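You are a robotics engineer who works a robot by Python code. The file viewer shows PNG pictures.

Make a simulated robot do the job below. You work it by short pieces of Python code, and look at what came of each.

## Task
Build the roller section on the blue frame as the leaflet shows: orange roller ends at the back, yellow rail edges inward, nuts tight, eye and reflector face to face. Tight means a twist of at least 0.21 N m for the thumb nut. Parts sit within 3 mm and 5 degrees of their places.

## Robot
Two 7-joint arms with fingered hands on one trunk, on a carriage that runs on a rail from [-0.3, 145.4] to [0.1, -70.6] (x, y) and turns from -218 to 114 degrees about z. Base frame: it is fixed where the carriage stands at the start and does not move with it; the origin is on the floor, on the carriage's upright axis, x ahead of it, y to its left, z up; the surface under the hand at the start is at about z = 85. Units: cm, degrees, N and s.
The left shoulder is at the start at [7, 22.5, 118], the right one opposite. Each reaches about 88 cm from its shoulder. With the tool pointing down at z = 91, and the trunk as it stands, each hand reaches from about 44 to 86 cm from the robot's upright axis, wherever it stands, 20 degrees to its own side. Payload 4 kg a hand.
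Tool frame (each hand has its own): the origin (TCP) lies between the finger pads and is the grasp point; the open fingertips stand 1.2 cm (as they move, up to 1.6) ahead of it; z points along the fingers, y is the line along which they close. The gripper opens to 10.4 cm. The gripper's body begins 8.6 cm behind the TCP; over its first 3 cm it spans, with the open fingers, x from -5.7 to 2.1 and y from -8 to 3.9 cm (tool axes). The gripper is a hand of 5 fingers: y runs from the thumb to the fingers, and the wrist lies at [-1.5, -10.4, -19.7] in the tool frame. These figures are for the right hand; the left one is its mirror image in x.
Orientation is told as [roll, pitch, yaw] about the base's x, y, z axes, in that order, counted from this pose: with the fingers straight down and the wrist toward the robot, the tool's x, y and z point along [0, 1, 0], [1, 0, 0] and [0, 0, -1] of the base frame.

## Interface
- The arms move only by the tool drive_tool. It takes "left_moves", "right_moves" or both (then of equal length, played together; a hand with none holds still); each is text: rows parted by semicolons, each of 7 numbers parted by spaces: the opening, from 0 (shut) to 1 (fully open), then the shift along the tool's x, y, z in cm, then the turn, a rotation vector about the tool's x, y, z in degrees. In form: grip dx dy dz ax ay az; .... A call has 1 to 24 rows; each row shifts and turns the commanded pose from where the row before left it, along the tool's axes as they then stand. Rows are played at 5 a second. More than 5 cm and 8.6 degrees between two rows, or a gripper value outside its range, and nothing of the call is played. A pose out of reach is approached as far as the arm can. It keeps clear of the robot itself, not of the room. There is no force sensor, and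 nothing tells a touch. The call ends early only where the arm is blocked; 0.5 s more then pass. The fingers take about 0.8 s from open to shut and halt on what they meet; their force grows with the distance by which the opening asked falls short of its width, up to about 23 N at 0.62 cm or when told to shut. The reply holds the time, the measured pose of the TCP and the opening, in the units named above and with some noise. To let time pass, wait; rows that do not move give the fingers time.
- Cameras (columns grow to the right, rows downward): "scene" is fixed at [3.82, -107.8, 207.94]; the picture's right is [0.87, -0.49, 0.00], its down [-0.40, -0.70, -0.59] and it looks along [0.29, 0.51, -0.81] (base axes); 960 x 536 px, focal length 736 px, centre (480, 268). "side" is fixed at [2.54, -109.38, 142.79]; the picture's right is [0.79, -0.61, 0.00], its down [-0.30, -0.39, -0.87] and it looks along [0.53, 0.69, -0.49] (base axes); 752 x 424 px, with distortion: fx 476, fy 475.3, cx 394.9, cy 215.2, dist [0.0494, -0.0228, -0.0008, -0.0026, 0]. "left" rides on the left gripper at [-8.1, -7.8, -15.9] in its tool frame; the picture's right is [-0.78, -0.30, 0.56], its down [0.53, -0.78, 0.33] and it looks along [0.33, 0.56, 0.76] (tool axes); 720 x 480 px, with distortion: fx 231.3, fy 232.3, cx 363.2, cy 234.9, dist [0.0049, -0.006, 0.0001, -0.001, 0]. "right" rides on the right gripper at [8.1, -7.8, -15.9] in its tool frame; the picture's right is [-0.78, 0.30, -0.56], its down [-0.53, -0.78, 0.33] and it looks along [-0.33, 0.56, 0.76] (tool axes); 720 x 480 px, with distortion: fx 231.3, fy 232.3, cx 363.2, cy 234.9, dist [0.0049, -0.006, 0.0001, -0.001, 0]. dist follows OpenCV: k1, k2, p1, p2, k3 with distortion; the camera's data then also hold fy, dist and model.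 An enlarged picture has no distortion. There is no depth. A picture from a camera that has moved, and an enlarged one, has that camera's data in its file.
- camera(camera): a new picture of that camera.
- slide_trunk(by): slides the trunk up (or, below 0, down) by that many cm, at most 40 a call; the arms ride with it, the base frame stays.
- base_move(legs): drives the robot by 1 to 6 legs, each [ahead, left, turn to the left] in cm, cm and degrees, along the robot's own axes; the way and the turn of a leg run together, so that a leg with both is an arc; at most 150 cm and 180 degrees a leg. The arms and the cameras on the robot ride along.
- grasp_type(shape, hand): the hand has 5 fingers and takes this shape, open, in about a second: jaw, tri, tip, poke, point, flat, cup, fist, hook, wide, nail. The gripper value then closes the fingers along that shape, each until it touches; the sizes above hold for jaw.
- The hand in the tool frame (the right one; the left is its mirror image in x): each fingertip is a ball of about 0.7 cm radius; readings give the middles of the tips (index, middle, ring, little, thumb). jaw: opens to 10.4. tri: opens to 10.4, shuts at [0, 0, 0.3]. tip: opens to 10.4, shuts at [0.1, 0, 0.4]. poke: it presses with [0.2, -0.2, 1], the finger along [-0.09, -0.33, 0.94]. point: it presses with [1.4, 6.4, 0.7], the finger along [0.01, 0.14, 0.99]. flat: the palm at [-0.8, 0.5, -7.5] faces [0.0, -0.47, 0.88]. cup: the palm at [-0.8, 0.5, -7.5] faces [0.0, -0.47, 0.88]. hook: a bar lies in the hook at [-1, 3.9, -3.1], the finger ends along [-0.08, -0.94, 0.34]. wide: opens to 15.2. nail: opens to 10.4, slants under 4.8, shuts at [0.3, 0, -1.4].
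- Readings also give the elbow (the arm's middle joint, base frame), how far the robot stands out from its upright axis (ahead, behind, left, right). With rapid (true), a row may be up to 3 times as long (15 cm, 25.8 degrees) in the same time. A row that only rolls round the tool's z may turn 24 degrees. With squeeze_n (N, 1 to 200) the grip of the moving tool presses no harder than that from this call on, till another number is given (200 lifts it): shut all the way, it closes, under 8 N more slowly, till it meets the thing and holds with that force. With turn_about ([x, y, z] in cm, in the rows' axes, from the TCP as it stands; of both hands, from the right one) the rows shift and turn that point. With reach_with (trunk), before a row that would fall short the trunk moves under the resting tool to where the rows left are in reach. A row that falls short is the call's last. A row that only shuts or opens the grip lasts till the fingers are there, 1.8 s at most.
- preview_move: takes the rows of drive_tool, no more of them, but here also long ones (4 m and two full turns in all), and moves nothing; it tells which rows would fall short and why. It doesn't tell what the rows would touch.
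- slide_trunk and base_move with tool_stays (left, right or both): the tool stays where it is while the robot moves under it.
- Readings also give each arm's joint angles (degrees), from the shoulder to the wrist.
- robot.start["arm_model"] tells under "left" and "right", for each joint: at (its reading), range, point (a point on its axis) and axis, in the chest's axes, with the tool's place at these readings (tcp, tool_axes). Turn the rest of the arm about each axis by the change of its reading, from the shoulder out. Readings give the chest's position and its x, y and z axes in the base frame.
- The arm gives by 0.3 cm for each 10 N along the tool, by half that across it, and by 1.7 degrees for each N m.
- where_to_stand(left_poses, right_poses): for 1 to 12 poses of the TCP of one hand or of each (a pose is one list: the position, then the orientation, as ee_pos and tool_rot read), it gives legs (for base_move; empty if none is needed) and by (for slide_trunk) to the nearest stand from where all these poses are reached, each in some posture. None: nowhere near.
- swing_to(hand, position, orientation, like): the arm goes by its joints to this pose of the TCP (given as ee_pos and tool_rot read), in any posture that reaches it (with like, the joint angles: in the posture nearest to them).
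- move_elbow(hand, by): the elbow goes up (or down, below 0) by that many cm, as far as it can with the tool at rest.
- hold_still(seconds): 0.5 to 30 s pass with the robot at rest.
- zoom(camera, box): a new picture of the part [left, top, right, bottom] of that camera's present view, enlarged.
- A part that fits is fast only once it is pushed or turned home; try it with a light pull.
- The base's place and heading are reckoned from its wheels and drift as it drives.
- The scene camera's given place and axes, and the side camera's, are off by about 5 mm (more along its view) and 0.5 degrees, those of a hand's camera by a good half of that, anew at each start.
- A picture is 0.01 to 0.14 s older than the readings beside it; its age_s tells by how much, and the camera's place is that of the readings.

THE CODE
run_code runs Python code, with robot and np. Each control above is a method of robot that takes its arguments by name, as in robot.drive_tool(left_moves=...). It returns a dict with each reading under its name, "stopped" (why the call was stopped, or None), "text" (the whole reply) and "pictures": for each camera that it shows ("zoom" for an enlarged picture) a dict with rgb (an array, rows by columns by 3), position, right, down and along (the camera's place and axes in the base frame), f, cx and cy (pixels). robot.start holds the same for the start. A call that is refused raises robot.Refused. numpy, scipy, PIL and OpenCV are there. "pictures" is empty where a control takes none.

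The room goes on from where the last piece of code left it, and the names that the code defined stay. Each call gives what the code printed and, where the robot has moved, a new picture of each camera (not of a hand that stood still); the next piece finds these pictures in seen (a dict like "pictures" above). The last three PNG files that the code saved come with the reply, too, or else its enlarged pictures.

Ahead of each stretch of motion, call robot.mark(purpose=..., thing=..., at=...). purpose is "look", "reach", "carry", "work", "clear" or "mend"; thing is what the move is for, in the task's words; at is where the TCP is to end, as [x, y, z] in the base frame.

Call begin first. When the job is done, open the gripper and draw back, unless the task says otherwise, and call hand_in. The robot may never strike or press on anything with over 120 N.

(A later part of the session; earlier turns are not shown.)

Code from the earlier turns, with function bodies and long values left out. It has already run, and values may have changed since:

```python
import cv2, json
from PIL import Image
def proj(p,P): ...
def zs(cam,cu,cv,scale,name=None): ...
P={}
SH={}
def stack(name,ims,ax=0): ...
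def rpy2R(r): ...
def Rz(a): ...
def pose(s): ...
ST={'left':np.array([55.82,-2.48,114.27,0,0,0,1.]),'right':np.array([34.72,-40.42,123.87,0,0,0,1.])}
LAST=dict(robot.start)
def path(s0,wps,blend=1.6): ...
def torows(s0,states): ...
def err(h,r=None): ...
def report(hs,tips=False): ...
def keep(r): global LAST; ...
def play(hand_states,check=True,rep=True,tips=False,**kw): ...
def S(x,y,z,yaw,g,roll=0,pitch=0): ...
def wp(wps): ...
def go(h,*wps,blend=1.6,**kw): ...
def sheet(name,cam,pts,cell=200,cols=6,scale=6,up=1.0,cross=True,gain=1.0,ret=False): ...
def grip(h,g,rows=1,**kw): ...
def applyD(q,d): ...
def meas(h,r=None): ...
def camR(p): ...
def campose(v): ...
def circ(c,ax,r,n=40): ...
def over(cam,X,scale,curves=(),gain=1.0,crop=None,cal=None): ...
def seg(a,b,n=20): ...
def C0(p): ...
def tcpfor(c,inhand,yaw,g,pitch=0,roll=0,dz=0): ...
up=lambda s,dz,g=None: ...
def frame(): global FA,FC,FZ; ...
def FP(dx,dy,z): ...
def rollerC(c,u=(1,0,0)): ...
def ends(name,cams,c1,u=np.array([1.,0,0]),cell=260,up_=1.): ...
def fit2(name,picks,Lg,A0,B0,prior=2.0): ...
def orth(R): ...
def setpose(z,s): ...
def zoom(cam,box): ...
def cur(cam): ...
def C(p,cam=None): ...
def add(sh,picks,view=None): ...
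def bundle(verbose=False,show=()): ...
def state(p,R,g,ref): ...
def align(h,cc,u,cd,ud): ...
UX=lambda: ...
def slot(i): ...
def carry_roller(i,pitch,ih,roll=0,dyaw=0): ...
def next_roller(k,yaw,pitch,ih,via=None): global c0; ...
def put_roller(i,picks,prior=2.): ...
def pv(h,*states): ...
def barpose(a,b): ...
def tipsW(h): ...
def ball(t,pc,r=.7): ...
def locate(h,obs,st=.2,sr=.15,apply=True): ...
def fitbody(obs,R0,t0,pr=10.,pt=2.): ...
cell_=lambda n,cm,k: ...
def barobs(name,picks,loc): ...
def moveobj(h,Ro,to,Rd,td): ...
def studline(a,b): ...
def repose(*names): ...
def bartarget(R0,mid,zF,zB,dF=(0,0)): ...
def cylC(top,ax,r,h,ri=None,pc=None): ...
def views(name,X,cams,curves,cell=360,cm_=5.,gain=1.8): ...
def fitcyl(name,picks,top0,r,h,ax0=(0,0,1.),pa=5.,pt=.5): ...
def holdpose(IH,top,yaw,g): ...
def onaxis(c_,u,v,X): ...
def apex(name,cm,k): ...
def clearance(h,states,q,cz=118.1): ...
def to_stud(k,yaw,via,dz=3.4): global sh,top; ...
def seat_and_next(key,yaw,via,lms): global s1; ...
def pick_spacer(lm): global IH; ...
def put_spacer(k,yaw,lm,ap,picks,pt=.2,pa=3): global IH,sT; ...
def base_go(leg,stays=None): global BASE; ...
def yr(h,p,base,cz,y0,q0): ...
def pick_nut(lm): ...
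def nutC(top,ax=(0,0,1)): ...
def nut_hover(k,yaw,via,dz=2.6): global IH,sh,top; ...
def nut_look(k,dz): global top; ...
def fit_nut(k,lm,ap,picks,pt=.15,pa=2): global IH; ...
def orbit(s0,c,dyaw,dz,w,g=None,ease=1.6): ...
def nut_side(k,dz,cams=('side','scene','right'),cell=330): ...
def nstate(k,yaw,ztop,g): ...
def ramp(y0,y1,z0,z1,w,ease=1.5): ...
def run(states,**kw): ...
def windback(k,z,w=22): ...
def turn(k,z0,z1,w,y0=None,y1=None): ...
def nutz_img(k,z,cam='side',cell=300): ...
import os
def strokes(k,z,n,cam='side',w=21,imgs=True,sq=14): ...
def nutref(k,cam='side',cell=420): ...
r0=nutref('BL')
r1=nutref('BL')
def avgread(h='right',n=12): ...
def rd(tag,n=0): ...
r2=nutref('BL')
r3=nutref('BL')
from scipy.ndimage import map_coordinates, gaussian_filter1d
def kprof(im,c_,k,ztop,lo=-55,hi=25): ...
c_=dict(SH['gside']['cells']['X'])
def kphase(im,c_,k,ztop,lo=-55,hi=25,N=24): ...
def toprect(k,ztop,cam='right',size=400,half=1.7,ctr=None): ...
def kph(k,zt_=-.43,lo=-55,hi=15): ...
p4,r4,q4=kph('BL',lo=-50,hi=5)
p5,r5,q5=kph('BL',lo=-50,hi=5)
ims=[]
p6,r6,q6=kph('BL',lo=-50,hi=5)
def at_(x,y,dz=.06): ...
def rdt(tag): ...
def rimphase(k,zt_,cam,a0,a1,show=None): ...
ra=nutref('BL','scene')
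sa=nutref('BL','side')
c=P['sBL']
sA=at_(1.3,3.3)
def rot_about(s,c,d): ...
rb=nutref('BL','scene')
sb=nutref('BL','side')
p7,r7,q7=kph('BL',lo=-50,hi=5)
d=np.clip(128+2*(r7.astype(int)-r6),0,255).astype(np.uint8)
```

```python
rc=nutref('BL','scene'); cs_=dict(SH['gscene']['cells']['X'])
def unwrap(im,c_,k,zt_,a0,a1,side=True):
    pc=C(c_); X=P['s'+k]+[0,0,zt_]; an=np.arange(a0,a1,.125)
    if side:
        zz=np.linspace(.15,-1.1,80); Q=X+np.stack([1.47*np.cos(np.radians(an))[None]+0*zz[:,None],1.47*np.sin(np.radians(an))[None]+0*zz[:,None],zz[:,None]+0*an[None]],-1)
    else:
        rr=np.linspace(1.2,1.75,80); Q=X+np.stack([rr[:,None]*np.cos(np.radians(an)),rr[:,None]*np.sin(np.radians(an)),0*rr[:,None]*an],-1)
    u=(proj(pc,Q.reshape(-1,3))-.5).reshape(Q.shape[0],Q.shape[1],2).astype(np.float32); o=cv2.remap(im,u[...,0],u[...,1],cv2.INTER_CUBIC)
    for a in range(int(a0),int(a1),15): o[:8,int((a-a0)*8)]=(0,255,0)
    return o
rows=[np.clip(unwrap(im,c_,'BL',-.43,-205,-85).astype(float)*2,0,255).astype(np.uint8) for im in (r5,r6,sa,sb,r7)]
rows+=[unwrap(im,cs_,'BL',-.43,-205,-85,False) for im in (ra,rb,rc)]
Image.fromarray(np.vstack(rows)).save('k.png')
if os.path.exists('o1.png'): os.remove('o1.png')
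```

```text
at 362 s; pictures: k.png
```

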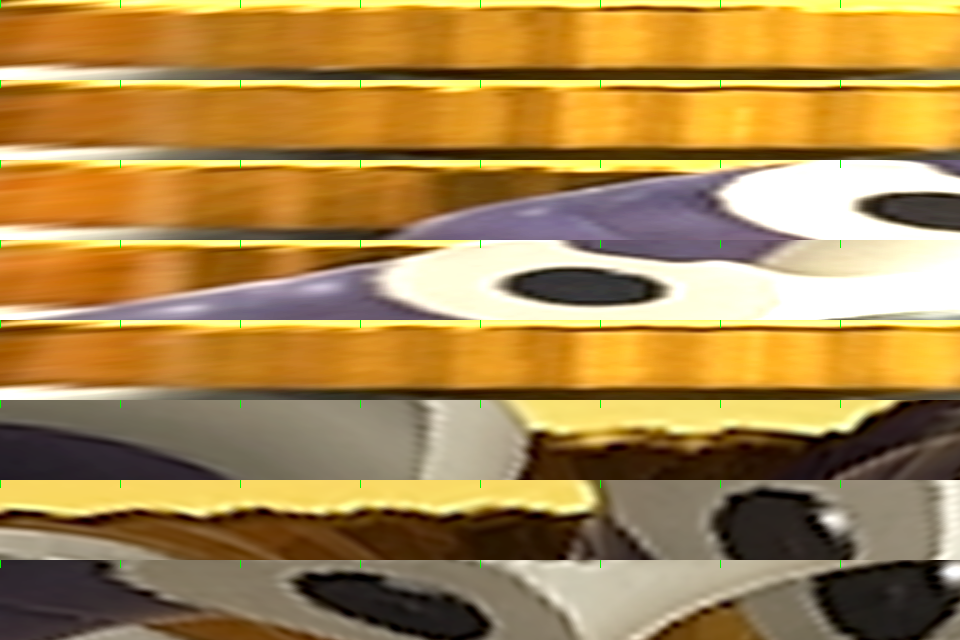

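```python
def zprof(im,c_,k,zt_,a0,a1,z0,z1,rad=1.47):
    pc=C(c_); X=P['s'+k]+[0,0,zt_]; an=np.arange(a0,a1,.25); zz=np.arange(z0,z1,.004)
    Q=X+np.stack([rad*np.cos(np.radians(an))[None]+0*zz[:,None],rad*np.sin(np.radians(an))[None]+0*zz[:,None],zz[:,None]+0*an[None]],-1)
    u=proj(pc,Q.reshape(-1,3))-.5; g=im.astype(float).sum(2)
    return zz,map_coordinates(g,[u[:,1],u[:,0]],order=3).reshape(len(zz),len(an)).mean(1)
def edge(zz,pf):
    d=np.gradient(gaussian_filter1d(pf,3)); d=d*np.sign(d[np.argmax(abs(d))]); i=np.argmax(d); w=np.clip(d-.4*d[i],0,None); w[abs(np.arange(len(d))-i)>25]=0; return (w*zz).sum()/w.sum()
def zedges(im,c_,k,zt_=-.43):
    return np.array([edge(*zprof(im,c_,k,zt_,-169,-109,-1.2,-.75)),edge(*zprof(im,c_,k,zt_,-139,-79,-1.2,-.75)),edge(*zprof(im,c_,k,zt_,-169,-109,-.2,.2)),edge(*zprof(im,c_,k,zt_,11,101,-.2,.25)),edge(*zprof(im,c_,k,zt_,-200,-160,-.15,.15,.5))])
r8=nutref('BL'); r9=nutref('BL')
ref=zedges(r6,c_,'BL')
for nm,im in dict(r0=r0,r2=r2,r5=r5,r6=r6,r7=r7,r8=r8,r9=r9).items(): print(nm,((zedges(im,c_,'BL')-ref)/.125*360).round(0))
```

```text
r0 [ 7.  9. 11. 24.  5.]
r2 [10.  2.  5. 11. 12.]
r5 [-10.  -5.   0.   1.   1.]
r6 [0. 0. 0. 0. 0.]
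r7 [-4.  0.  4.  4.  6.]
r8 [-2.  1.  4.  3.  7.]
r9 [-2.  0.  4.  4.  6.]
at 362 s; pictures: 1574_zoom.png, 1577_zoom.png
```

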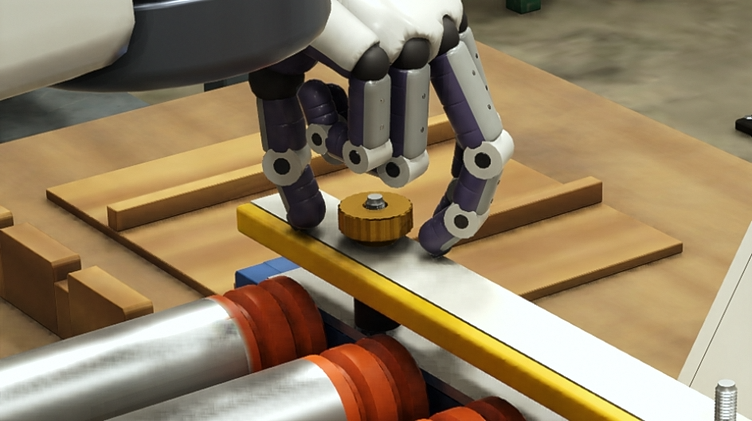

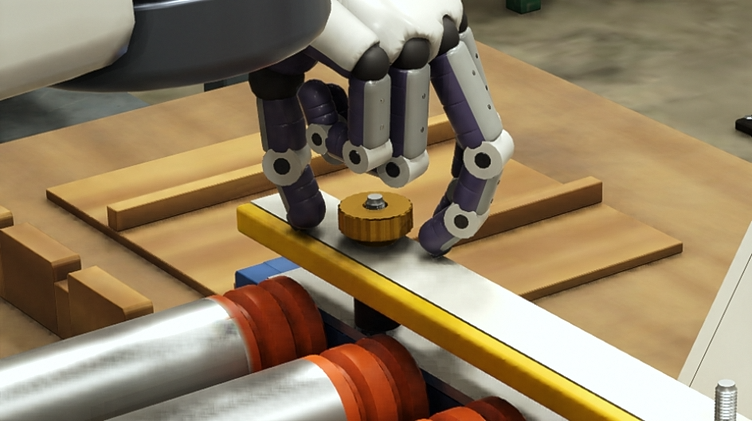

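```python
def zedges2(im,c_,k,zt_=-.43):
    return np.array([edge(*zprof(im,c_,k,zt_,-169,-139,-1.2,-.75)),edge(*zprof(im,c_,k,zt_,-150,-120,-1.2,-.75)),edge(*zprof(im,c_,k,zt_,-169,-139,-.2,.2)),edge(*zprof(im,c_,k,zt_,-150,-120,-.2,.2)),edge(*zprof(im,c_,k,zt_,70,100,-.2,.25)),edge(*zprof(im,c_,k,zt_,-200,-160,-.15,.15,.5))])
ref=zedges2(r6,c_,'BL')
for nm,im in dict(r0=r0,r1=r1,r2=r2,r3=r3,r4=r4,r5=r5,d36=ims[0],d46=ims[1],r6=r6,sa=sa,r7=r7).items(): print(nm,((zedges2(im,c_,'BL')-ref)/.125*360).round(0),kphase(im,c_,'BL',-.43,-50,0)[1])
Image.fromarray(np.vstack([np.clip(unwrap(im,c_,'BL',-.43,-205,-85).astype(float)*1.7,0,255).astype(np.uint8) for im in (r0,r1,r2,r3,r4,r5,ims[0],ims[1],r6,r7)])).save('k.png')
```

```text
r0 [19. -0.  9. 10. 43.  5.] 3.28
r1 [   8.   -3. -239. -251.    5.   38.] 1.09
r2 [16.  3.  1.  8. 12. 12.] 2.86
r3 [-2. -1.  7. -0.  7. 14.] -3.78
r4 [   5.   -1. -239.    6.    2.   86.] -5.51
r5 [-12. -14.   1.  -4.   1.   1.] -4.73
d36 [-16.  -6.   5.  -2.   8.  19.] -4.78
d46 [11. -4.  7.  2. 10.  7.] -6.36
r6 [0. 0. 0. 0. 0. 0.] -7.3
sa [ -22. -541.   -4. -164.   -2.   -4.] -1.04
r7 [-3. -9.  7. -2.  5.  6.] -4.96
at 362 s; pictures: k.png
```

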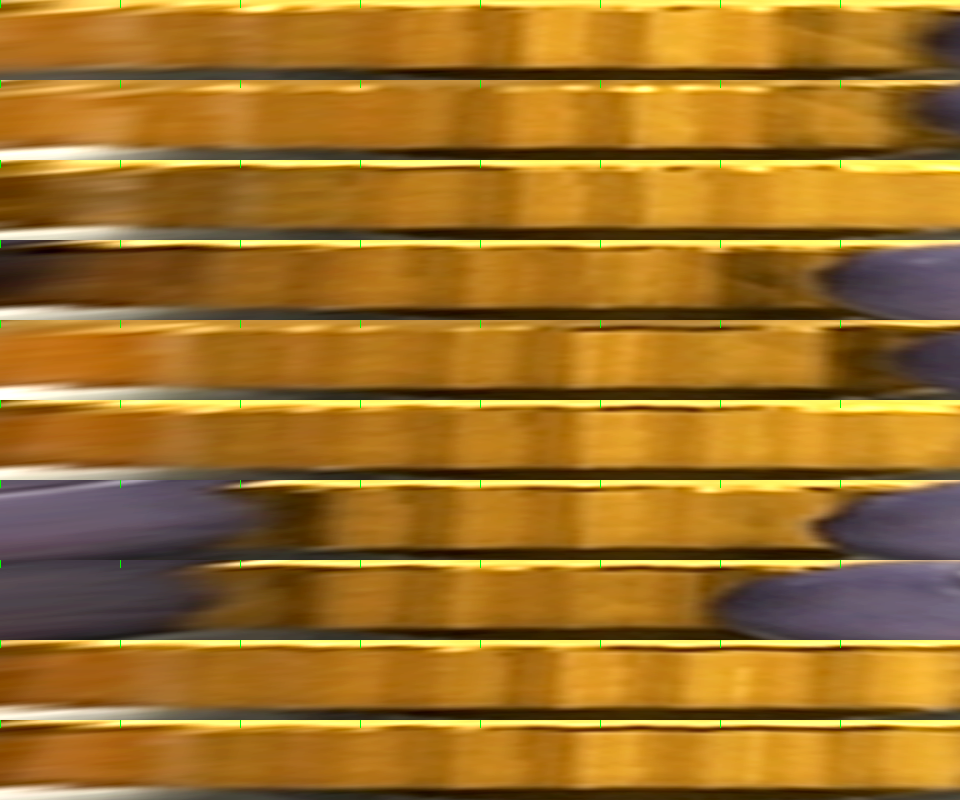

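```python
def tstate(k,yaw,ztop,g,bx=-.5,by=0.):
    s=nstate(k,yaw,ztop,g); s[:3]-=rpy2R(s[3:6])@np.array([bx+.15,by,0]); return s
def rdk(tag,k,lo=-50,hi=0):
    e1,e2=err('right'); R=rpy2R(ST['right'][3:6]); p,im,q=kph(k,lo=lo,hi=hi); print(tag,'tool disp',(R.T@e1).round(2),'tips',np.array(LAST['right_fingertips'])[[0,1,4]].round(2).tolist(),'phase',p); return im
zt=-.62
robot.mark(purpose='work',thing='thumb nut',at=list(tstate('BL',-52,zt,0)[:3]))
run([tstate('BL',y,zt,.42) for y,zz in ramp(-56,-24,zt,zt,20)]+[tstate('BL',-24,zt,0)],rep=False,squeeze_n=200); ims=[rdk('closed','BL')]
run([tstate('BL',y,zz,0) for y,zz in ramp(-24,-46,zt,zt,10)],rep=False,squeeze_n=200); ims.append(rdk('y-46','BL'))
stack('o1',ims,1); nut_side('BL',-.43,cell=420)
```

```text
closed tool disp [ 0.05 -0.12 -0.04] tips [[0.84, 1.19, 0.23], [-0.9, 1.71, 0.45], [0.1, -1.62, 0.25]] phase -5.21
y-46 tool disp [ 0.33  0.1  -0.03] tips [[0.75, 0.51, 0.16], [-0.97, 1.28, 0.41], [1.2, 0.13, -0.19]] phase -6.75
at 366 s; pictures: scene, right, side, o1.png, g.png
```

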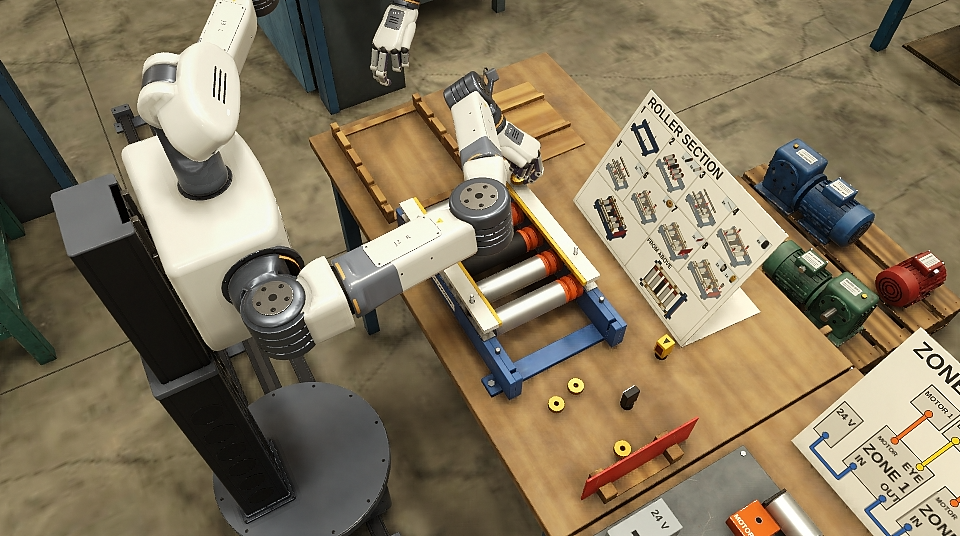

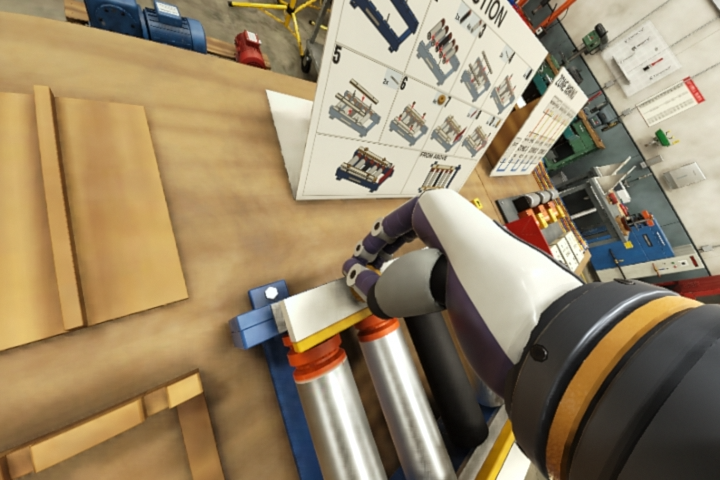

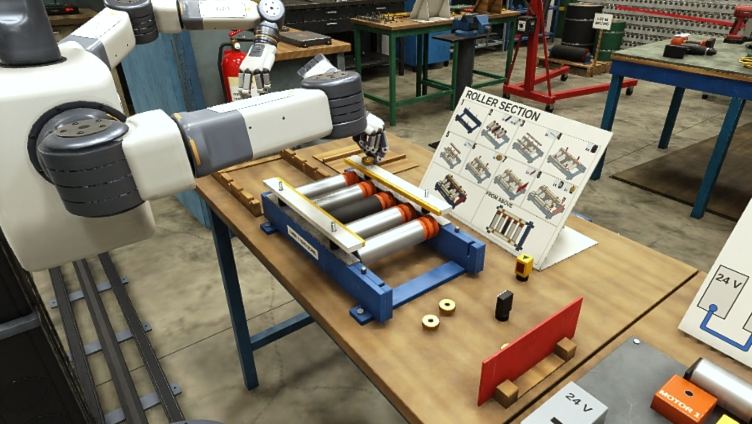

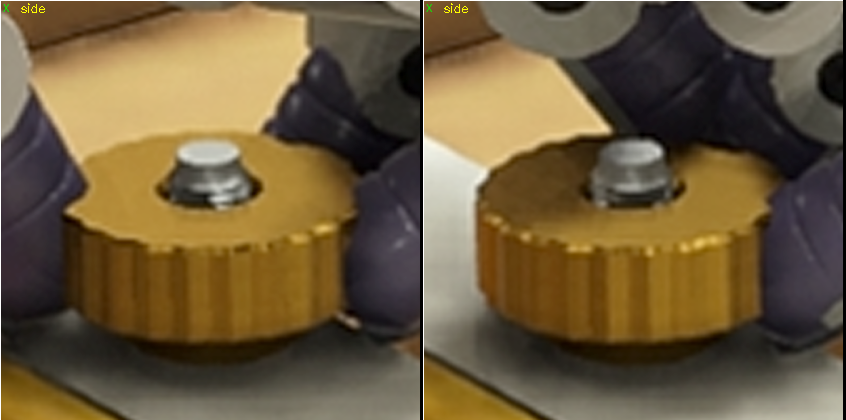

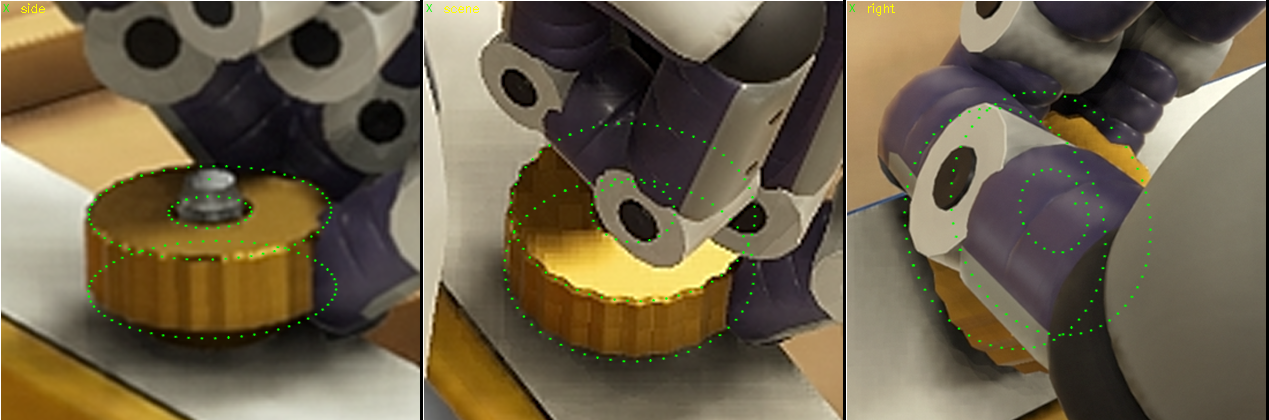

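```python
def vstate(k,yaw,ztop,x,y,g=.42):
    s=nstate(k,yaw,ztop,g); s[:3]-=rpy2R(s[3:6])@np.array([x+.15,y,0]); return s
zt=-.46
robot.mark(purpose='work',thing='thumb nut',at=list(vstate('BL',-50,zt,.3,2.7)[:3]))
s=ST['right'].copy(); s[6]=.42
run([s,vstate('BL',-38,-.52,-.2,.1),vstate('BL',-26,zt,0,.4),vstate('BL',-20,zt,0,.8)],rep=False); ims=[rdk('open','BL')]
run([vstate('BL',-20,zt,0,1.4),vstate('BL',-21,zt,.05,2.0),vstate('BL',-24,zt,.15,2.5),vstate('BL',-30,zt,.25,2.6),vstate('BL',-36,zt,.3,2.6)],rep=False); ims.append(rdk('v1','BL'))
stack('o1',ims,1); nut_side('BL',-.43,cell=420)
```

```text
refused: row 3 steps farther than a row can; nothing moved
open tool disp [-0.02 -0.23  0.01] tips [[0.9, 2.86, 0.38], [-0.92, 2.94, 0.42], [0.02, -2.97, 0.34]] phase 0.94
v1 tool disp [0.02 0.78 0.09] tips [[1.11, 3.54, 0.37], [-0.93, 3.28, 0.47], [0.02, -2.97, 0.34]] phase 0.53
at 370 s; pictures: scene, right, side, o1.png, g.png
```

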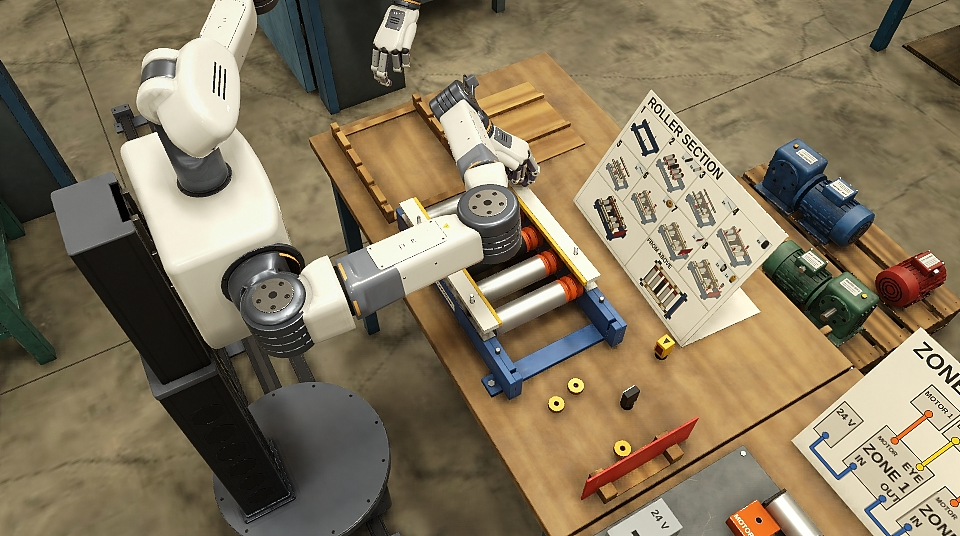

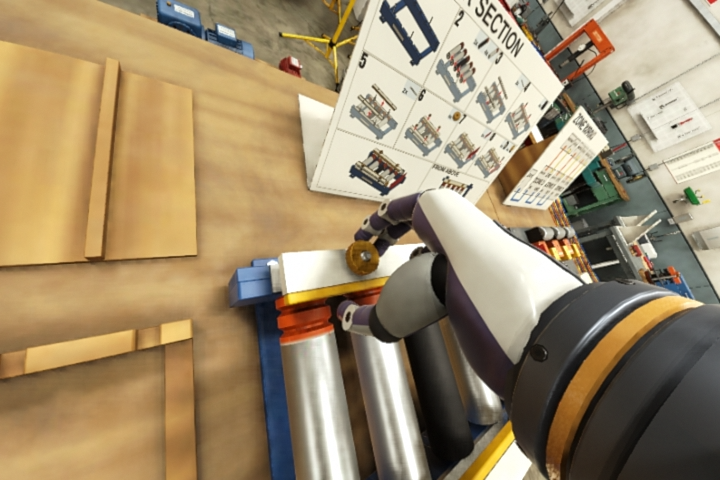

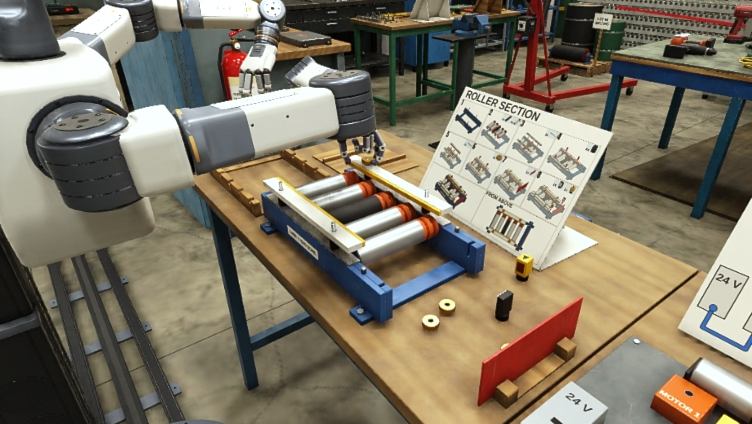

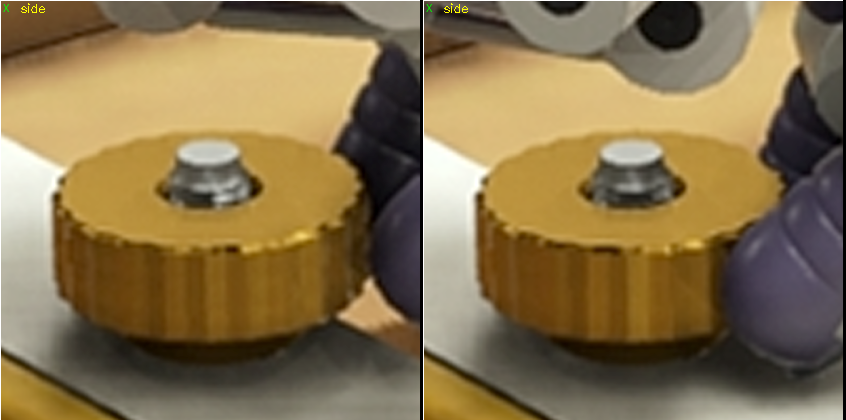

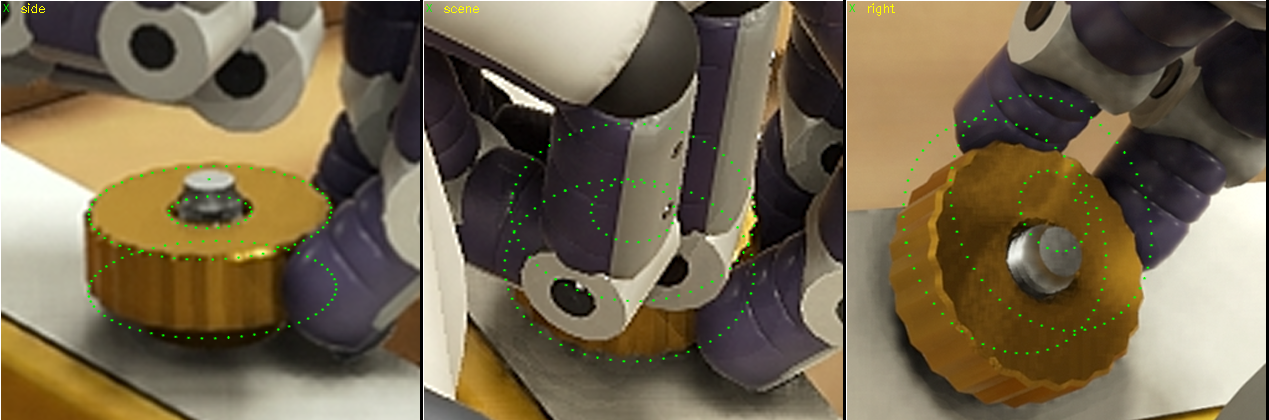

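```python
ref=zedges(r6,c_,'BL'); ref2=zedges2(r6,c_,'BL')
def zang(im,k='BL'): return ((zedges(im,c_,k)-ref)/.125*360).round(0),((zedges2(im,c_,k)-ref2)/.125*360).round(0),kphase(im,c_,k,-.43,-50,0)[1]
rv0,rv1=ims
for nm,im in dict(r2=r2,r7=r7,open=rv0,v1=rv1).items(): print(nm,*zang(im))
for f in ['o1.png','g.png']:
    if os.path.exists(f): os.remove(f)
```

```text
r2 [10.  2.  5. 11. 12.] [16.  3.  1.  8. 12. 12.] 2.86
r7 [-4.  0.  4.  4.  6.] [-3. -9.  7. -2.  5.  6.] -4.96
open [16. 14. 18. 17. 23.] [18.  8. 14.  8. 16. 23.] 0.94
v1 [12. 14. 18. 16. 13.] [20.  2. 13. 14. 15. 13.] 0.53
at 370 s; pictures: none, as the robot has not moved
```

```python
ims=[]
for y in (-43,-50,-57):
    run([vstate('BL',y,zt,.3,2.6)],rep=False); ims.append(rdk('y%d'%y,'BL')); print('   ',*zang(ims[-1]))
stack('o1',ims,1); nut_side('BL',-.43,cell=420)
```

```text
y-43 tool disp [0.09 1.04 0.09] tips [[0.9, 3.16, 0.35], [-0.84, 2.74, 0.47], [0.02, -2.97, 0.34]] phase -0.25
    [16. 17. 13. 16. 29.] [23.  7. 10. 12. 15. 29.] -0.25
y-50 tool disp [0.13 1.32 0.13] tips [[1.0, 2.93, 0.48], [-0.84, 2.74, 0.47], [0.02, -2.97, 0.34]] phase -0.39
    [11. 11. 17. 17. 13.] [21.  3. 12. 15. 17. 13.] -0.39
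y-57 tool disp [0.18 1.32 0.16] tips [[0.87, 2.94, 0.42], [-0.84, 2.74, 0.47], [0.02, -2.97, 0.34]] phase -0.68
    [ 8. 15. 15. 18.  6.] [ 15.   1.  12. -21.  18.   6.] -0.68
at 373 s; pictures: scene, right, side, o1.png, g.png
```

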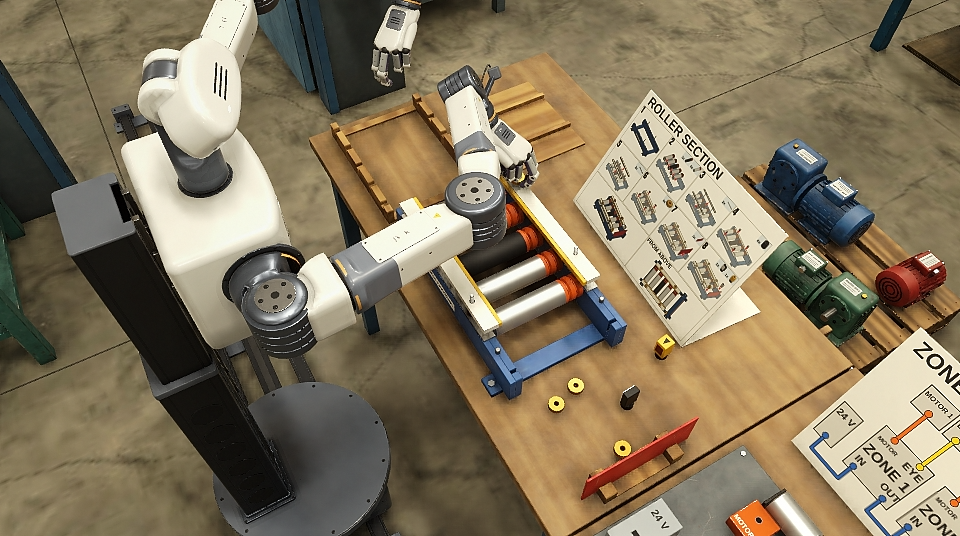

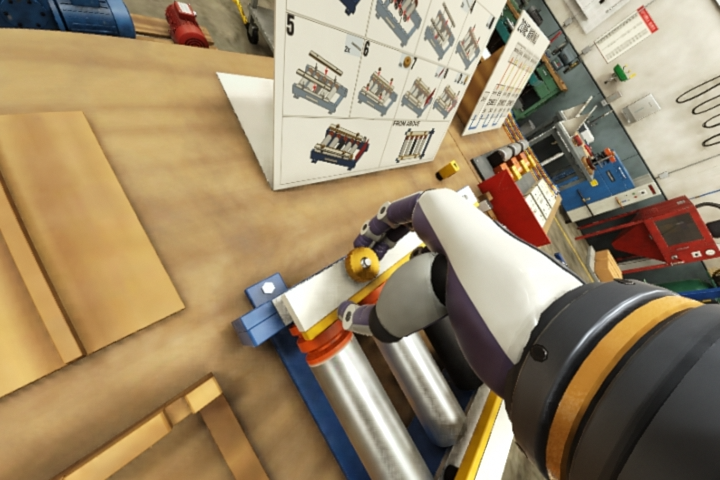

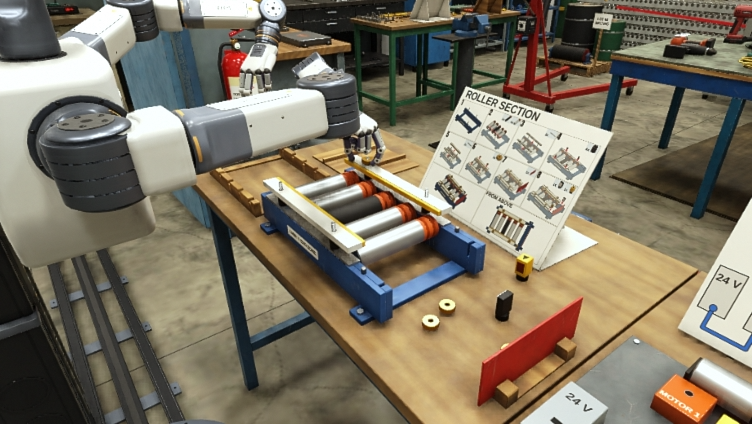

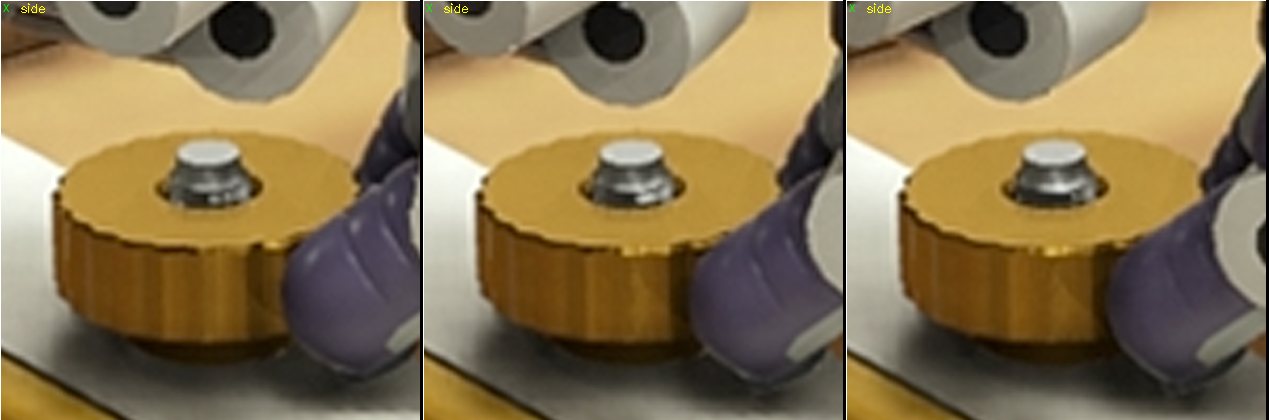

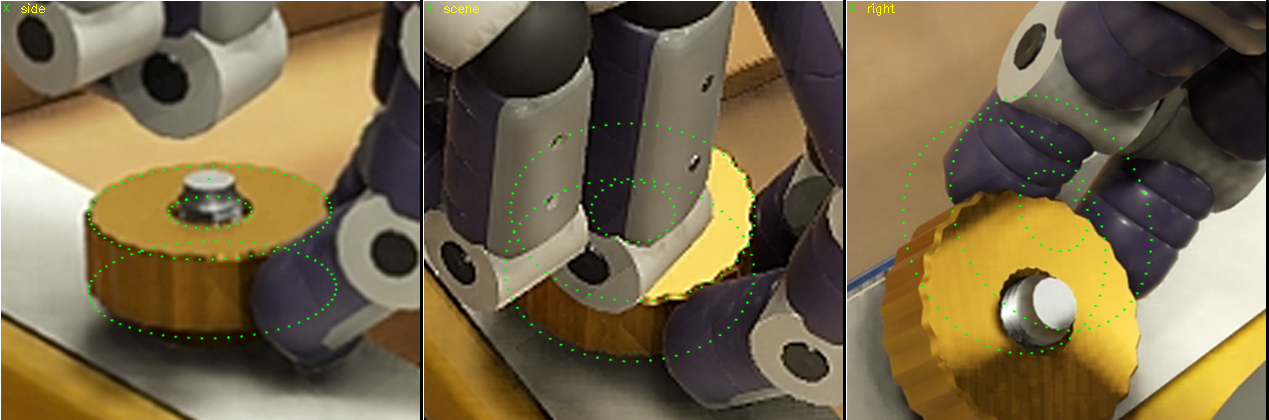

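```python
st=[vstate('BL',-78,zt,.3,2.35),vstate('BL',-86,zt,.25,1.6),vstate('BL',-86,zt,.1,.7),vstate('BL',-86,zt,-.1,.1)]
print(pv('right',st[0],st[1],st[3]))
play({'right':st},rep=False,rapid=True); ims=[rdk('free','BL')]; print('   ',*zang(ims[-1]))
print(LAST['chest position'],LAST['chest axes'])
stack('o1',[r6]+ims,1)
```

```text
per 8: every row is in reach
free tool disp [-0.03  0.18  0.04] tips [[0.51, 1.83, 0.24], [-0.91, 2.69, 0.42], [0.02, -2.97, 0.34]] phase -3.5
    [  11.   26. -151.    8.   32.] [  20.    7.   18. -214.  -14.   32.] -3.5
[0.02, -21.54, 119.4] [[1.0, 0.0023, -0.0008], [-0.0023, 1.0, 0.0004], [0.0008, -0.0004, 1.0]]
at 374 s; pictures: scene, right, left, side, o1.png
```

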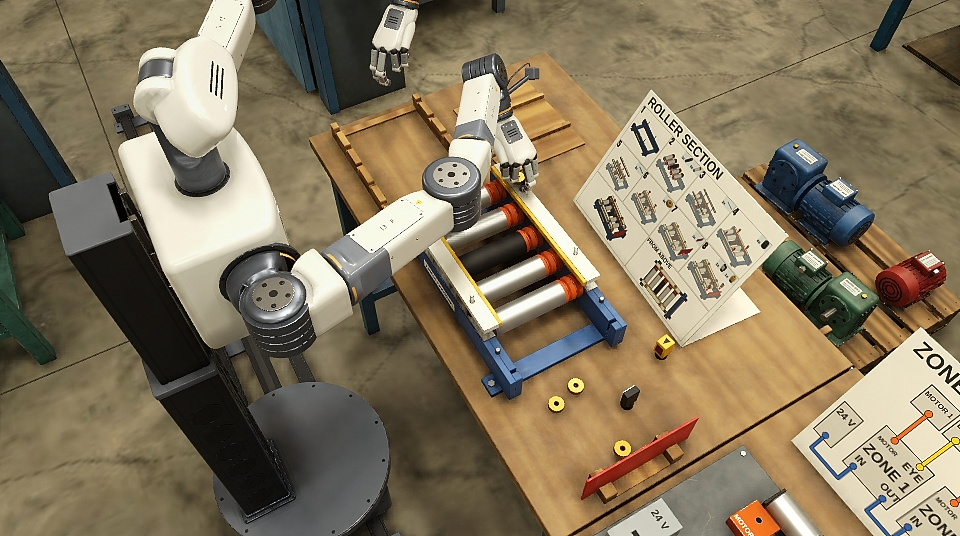

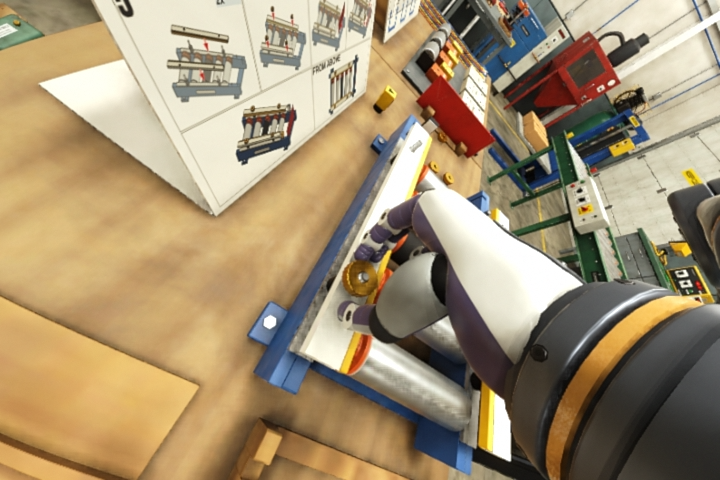

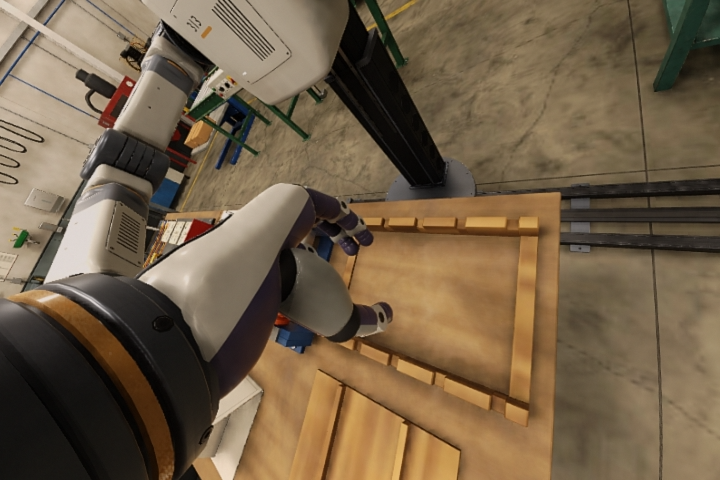

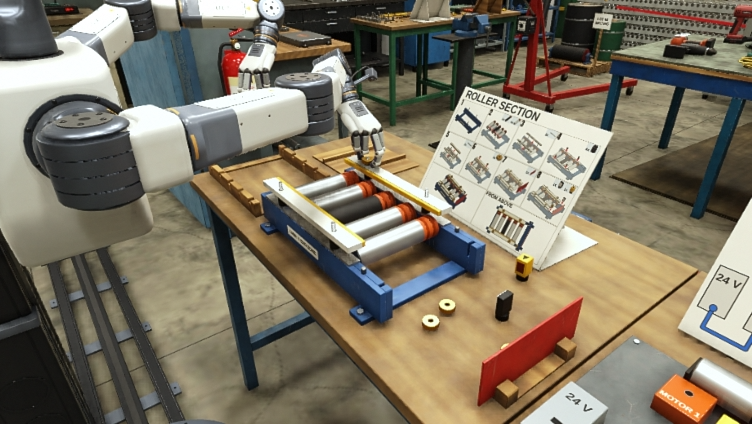

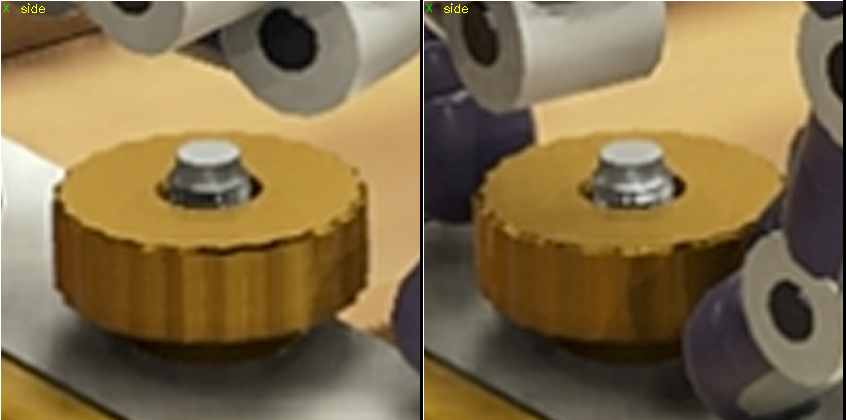

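```python
def vstroke(k,y0,y1,zt,push=2.7,g=.5,w=22):
    n=int(np.ceil((y0-y1)/w)); ys=np.linspace(y0,y1,n+1)
    st=[vstate(k,y0,zt,0,1.7,g),vstate(k,y0-4,zt,.1,push-.2,g)]+[vstate(k,y,zt,.3,push,g) for y in ys[1:]]
    return st+[vstate(k,y1-12,zt,.2,1.7,g),vstate(k,y1-14,zt,0,.6,g),vstate(k,y1-14,zt,-.12,0,g)]
s=ST['right'].copy(); s[6]=.5
back=[s]+[vstate('BL',y,zt,-.1,.1+.9*(y+86)/132,.5) for y,_ in ramp(-86,46,0,0,23)]
run(back,rep=False); print(np.array(LAST['right_fingertips'])[[0,1,4]].round(2).tolist())
play({'right':vstroke('BL',46,-42,zt)},rep=False,rapid=True); ims=[rdk('free','BL')]; print('   ',*zang(ims[-1]))
stack('o1',[r6]+ims,1)
```

```text
refused: row 4 steps farther than a row can; nothing moved
[[0.83, 3.21, 0.41], [-0.89, 3.29, 0.43], [0.03, -3.44, 0.24]]
free tool disp [-0.32 -0.11  0.06] tips [[0.7, 2.81, 0.38], [-0.79, 3.12, 0.37], [0.03, -3.44, 0.24]] phase 0.12
    [17. 16. 12. 13. 13.] [26.  9. 12.  9. 13. 13.] 0.12
at 379 s; pictures: scene, right, side, o1.png
```

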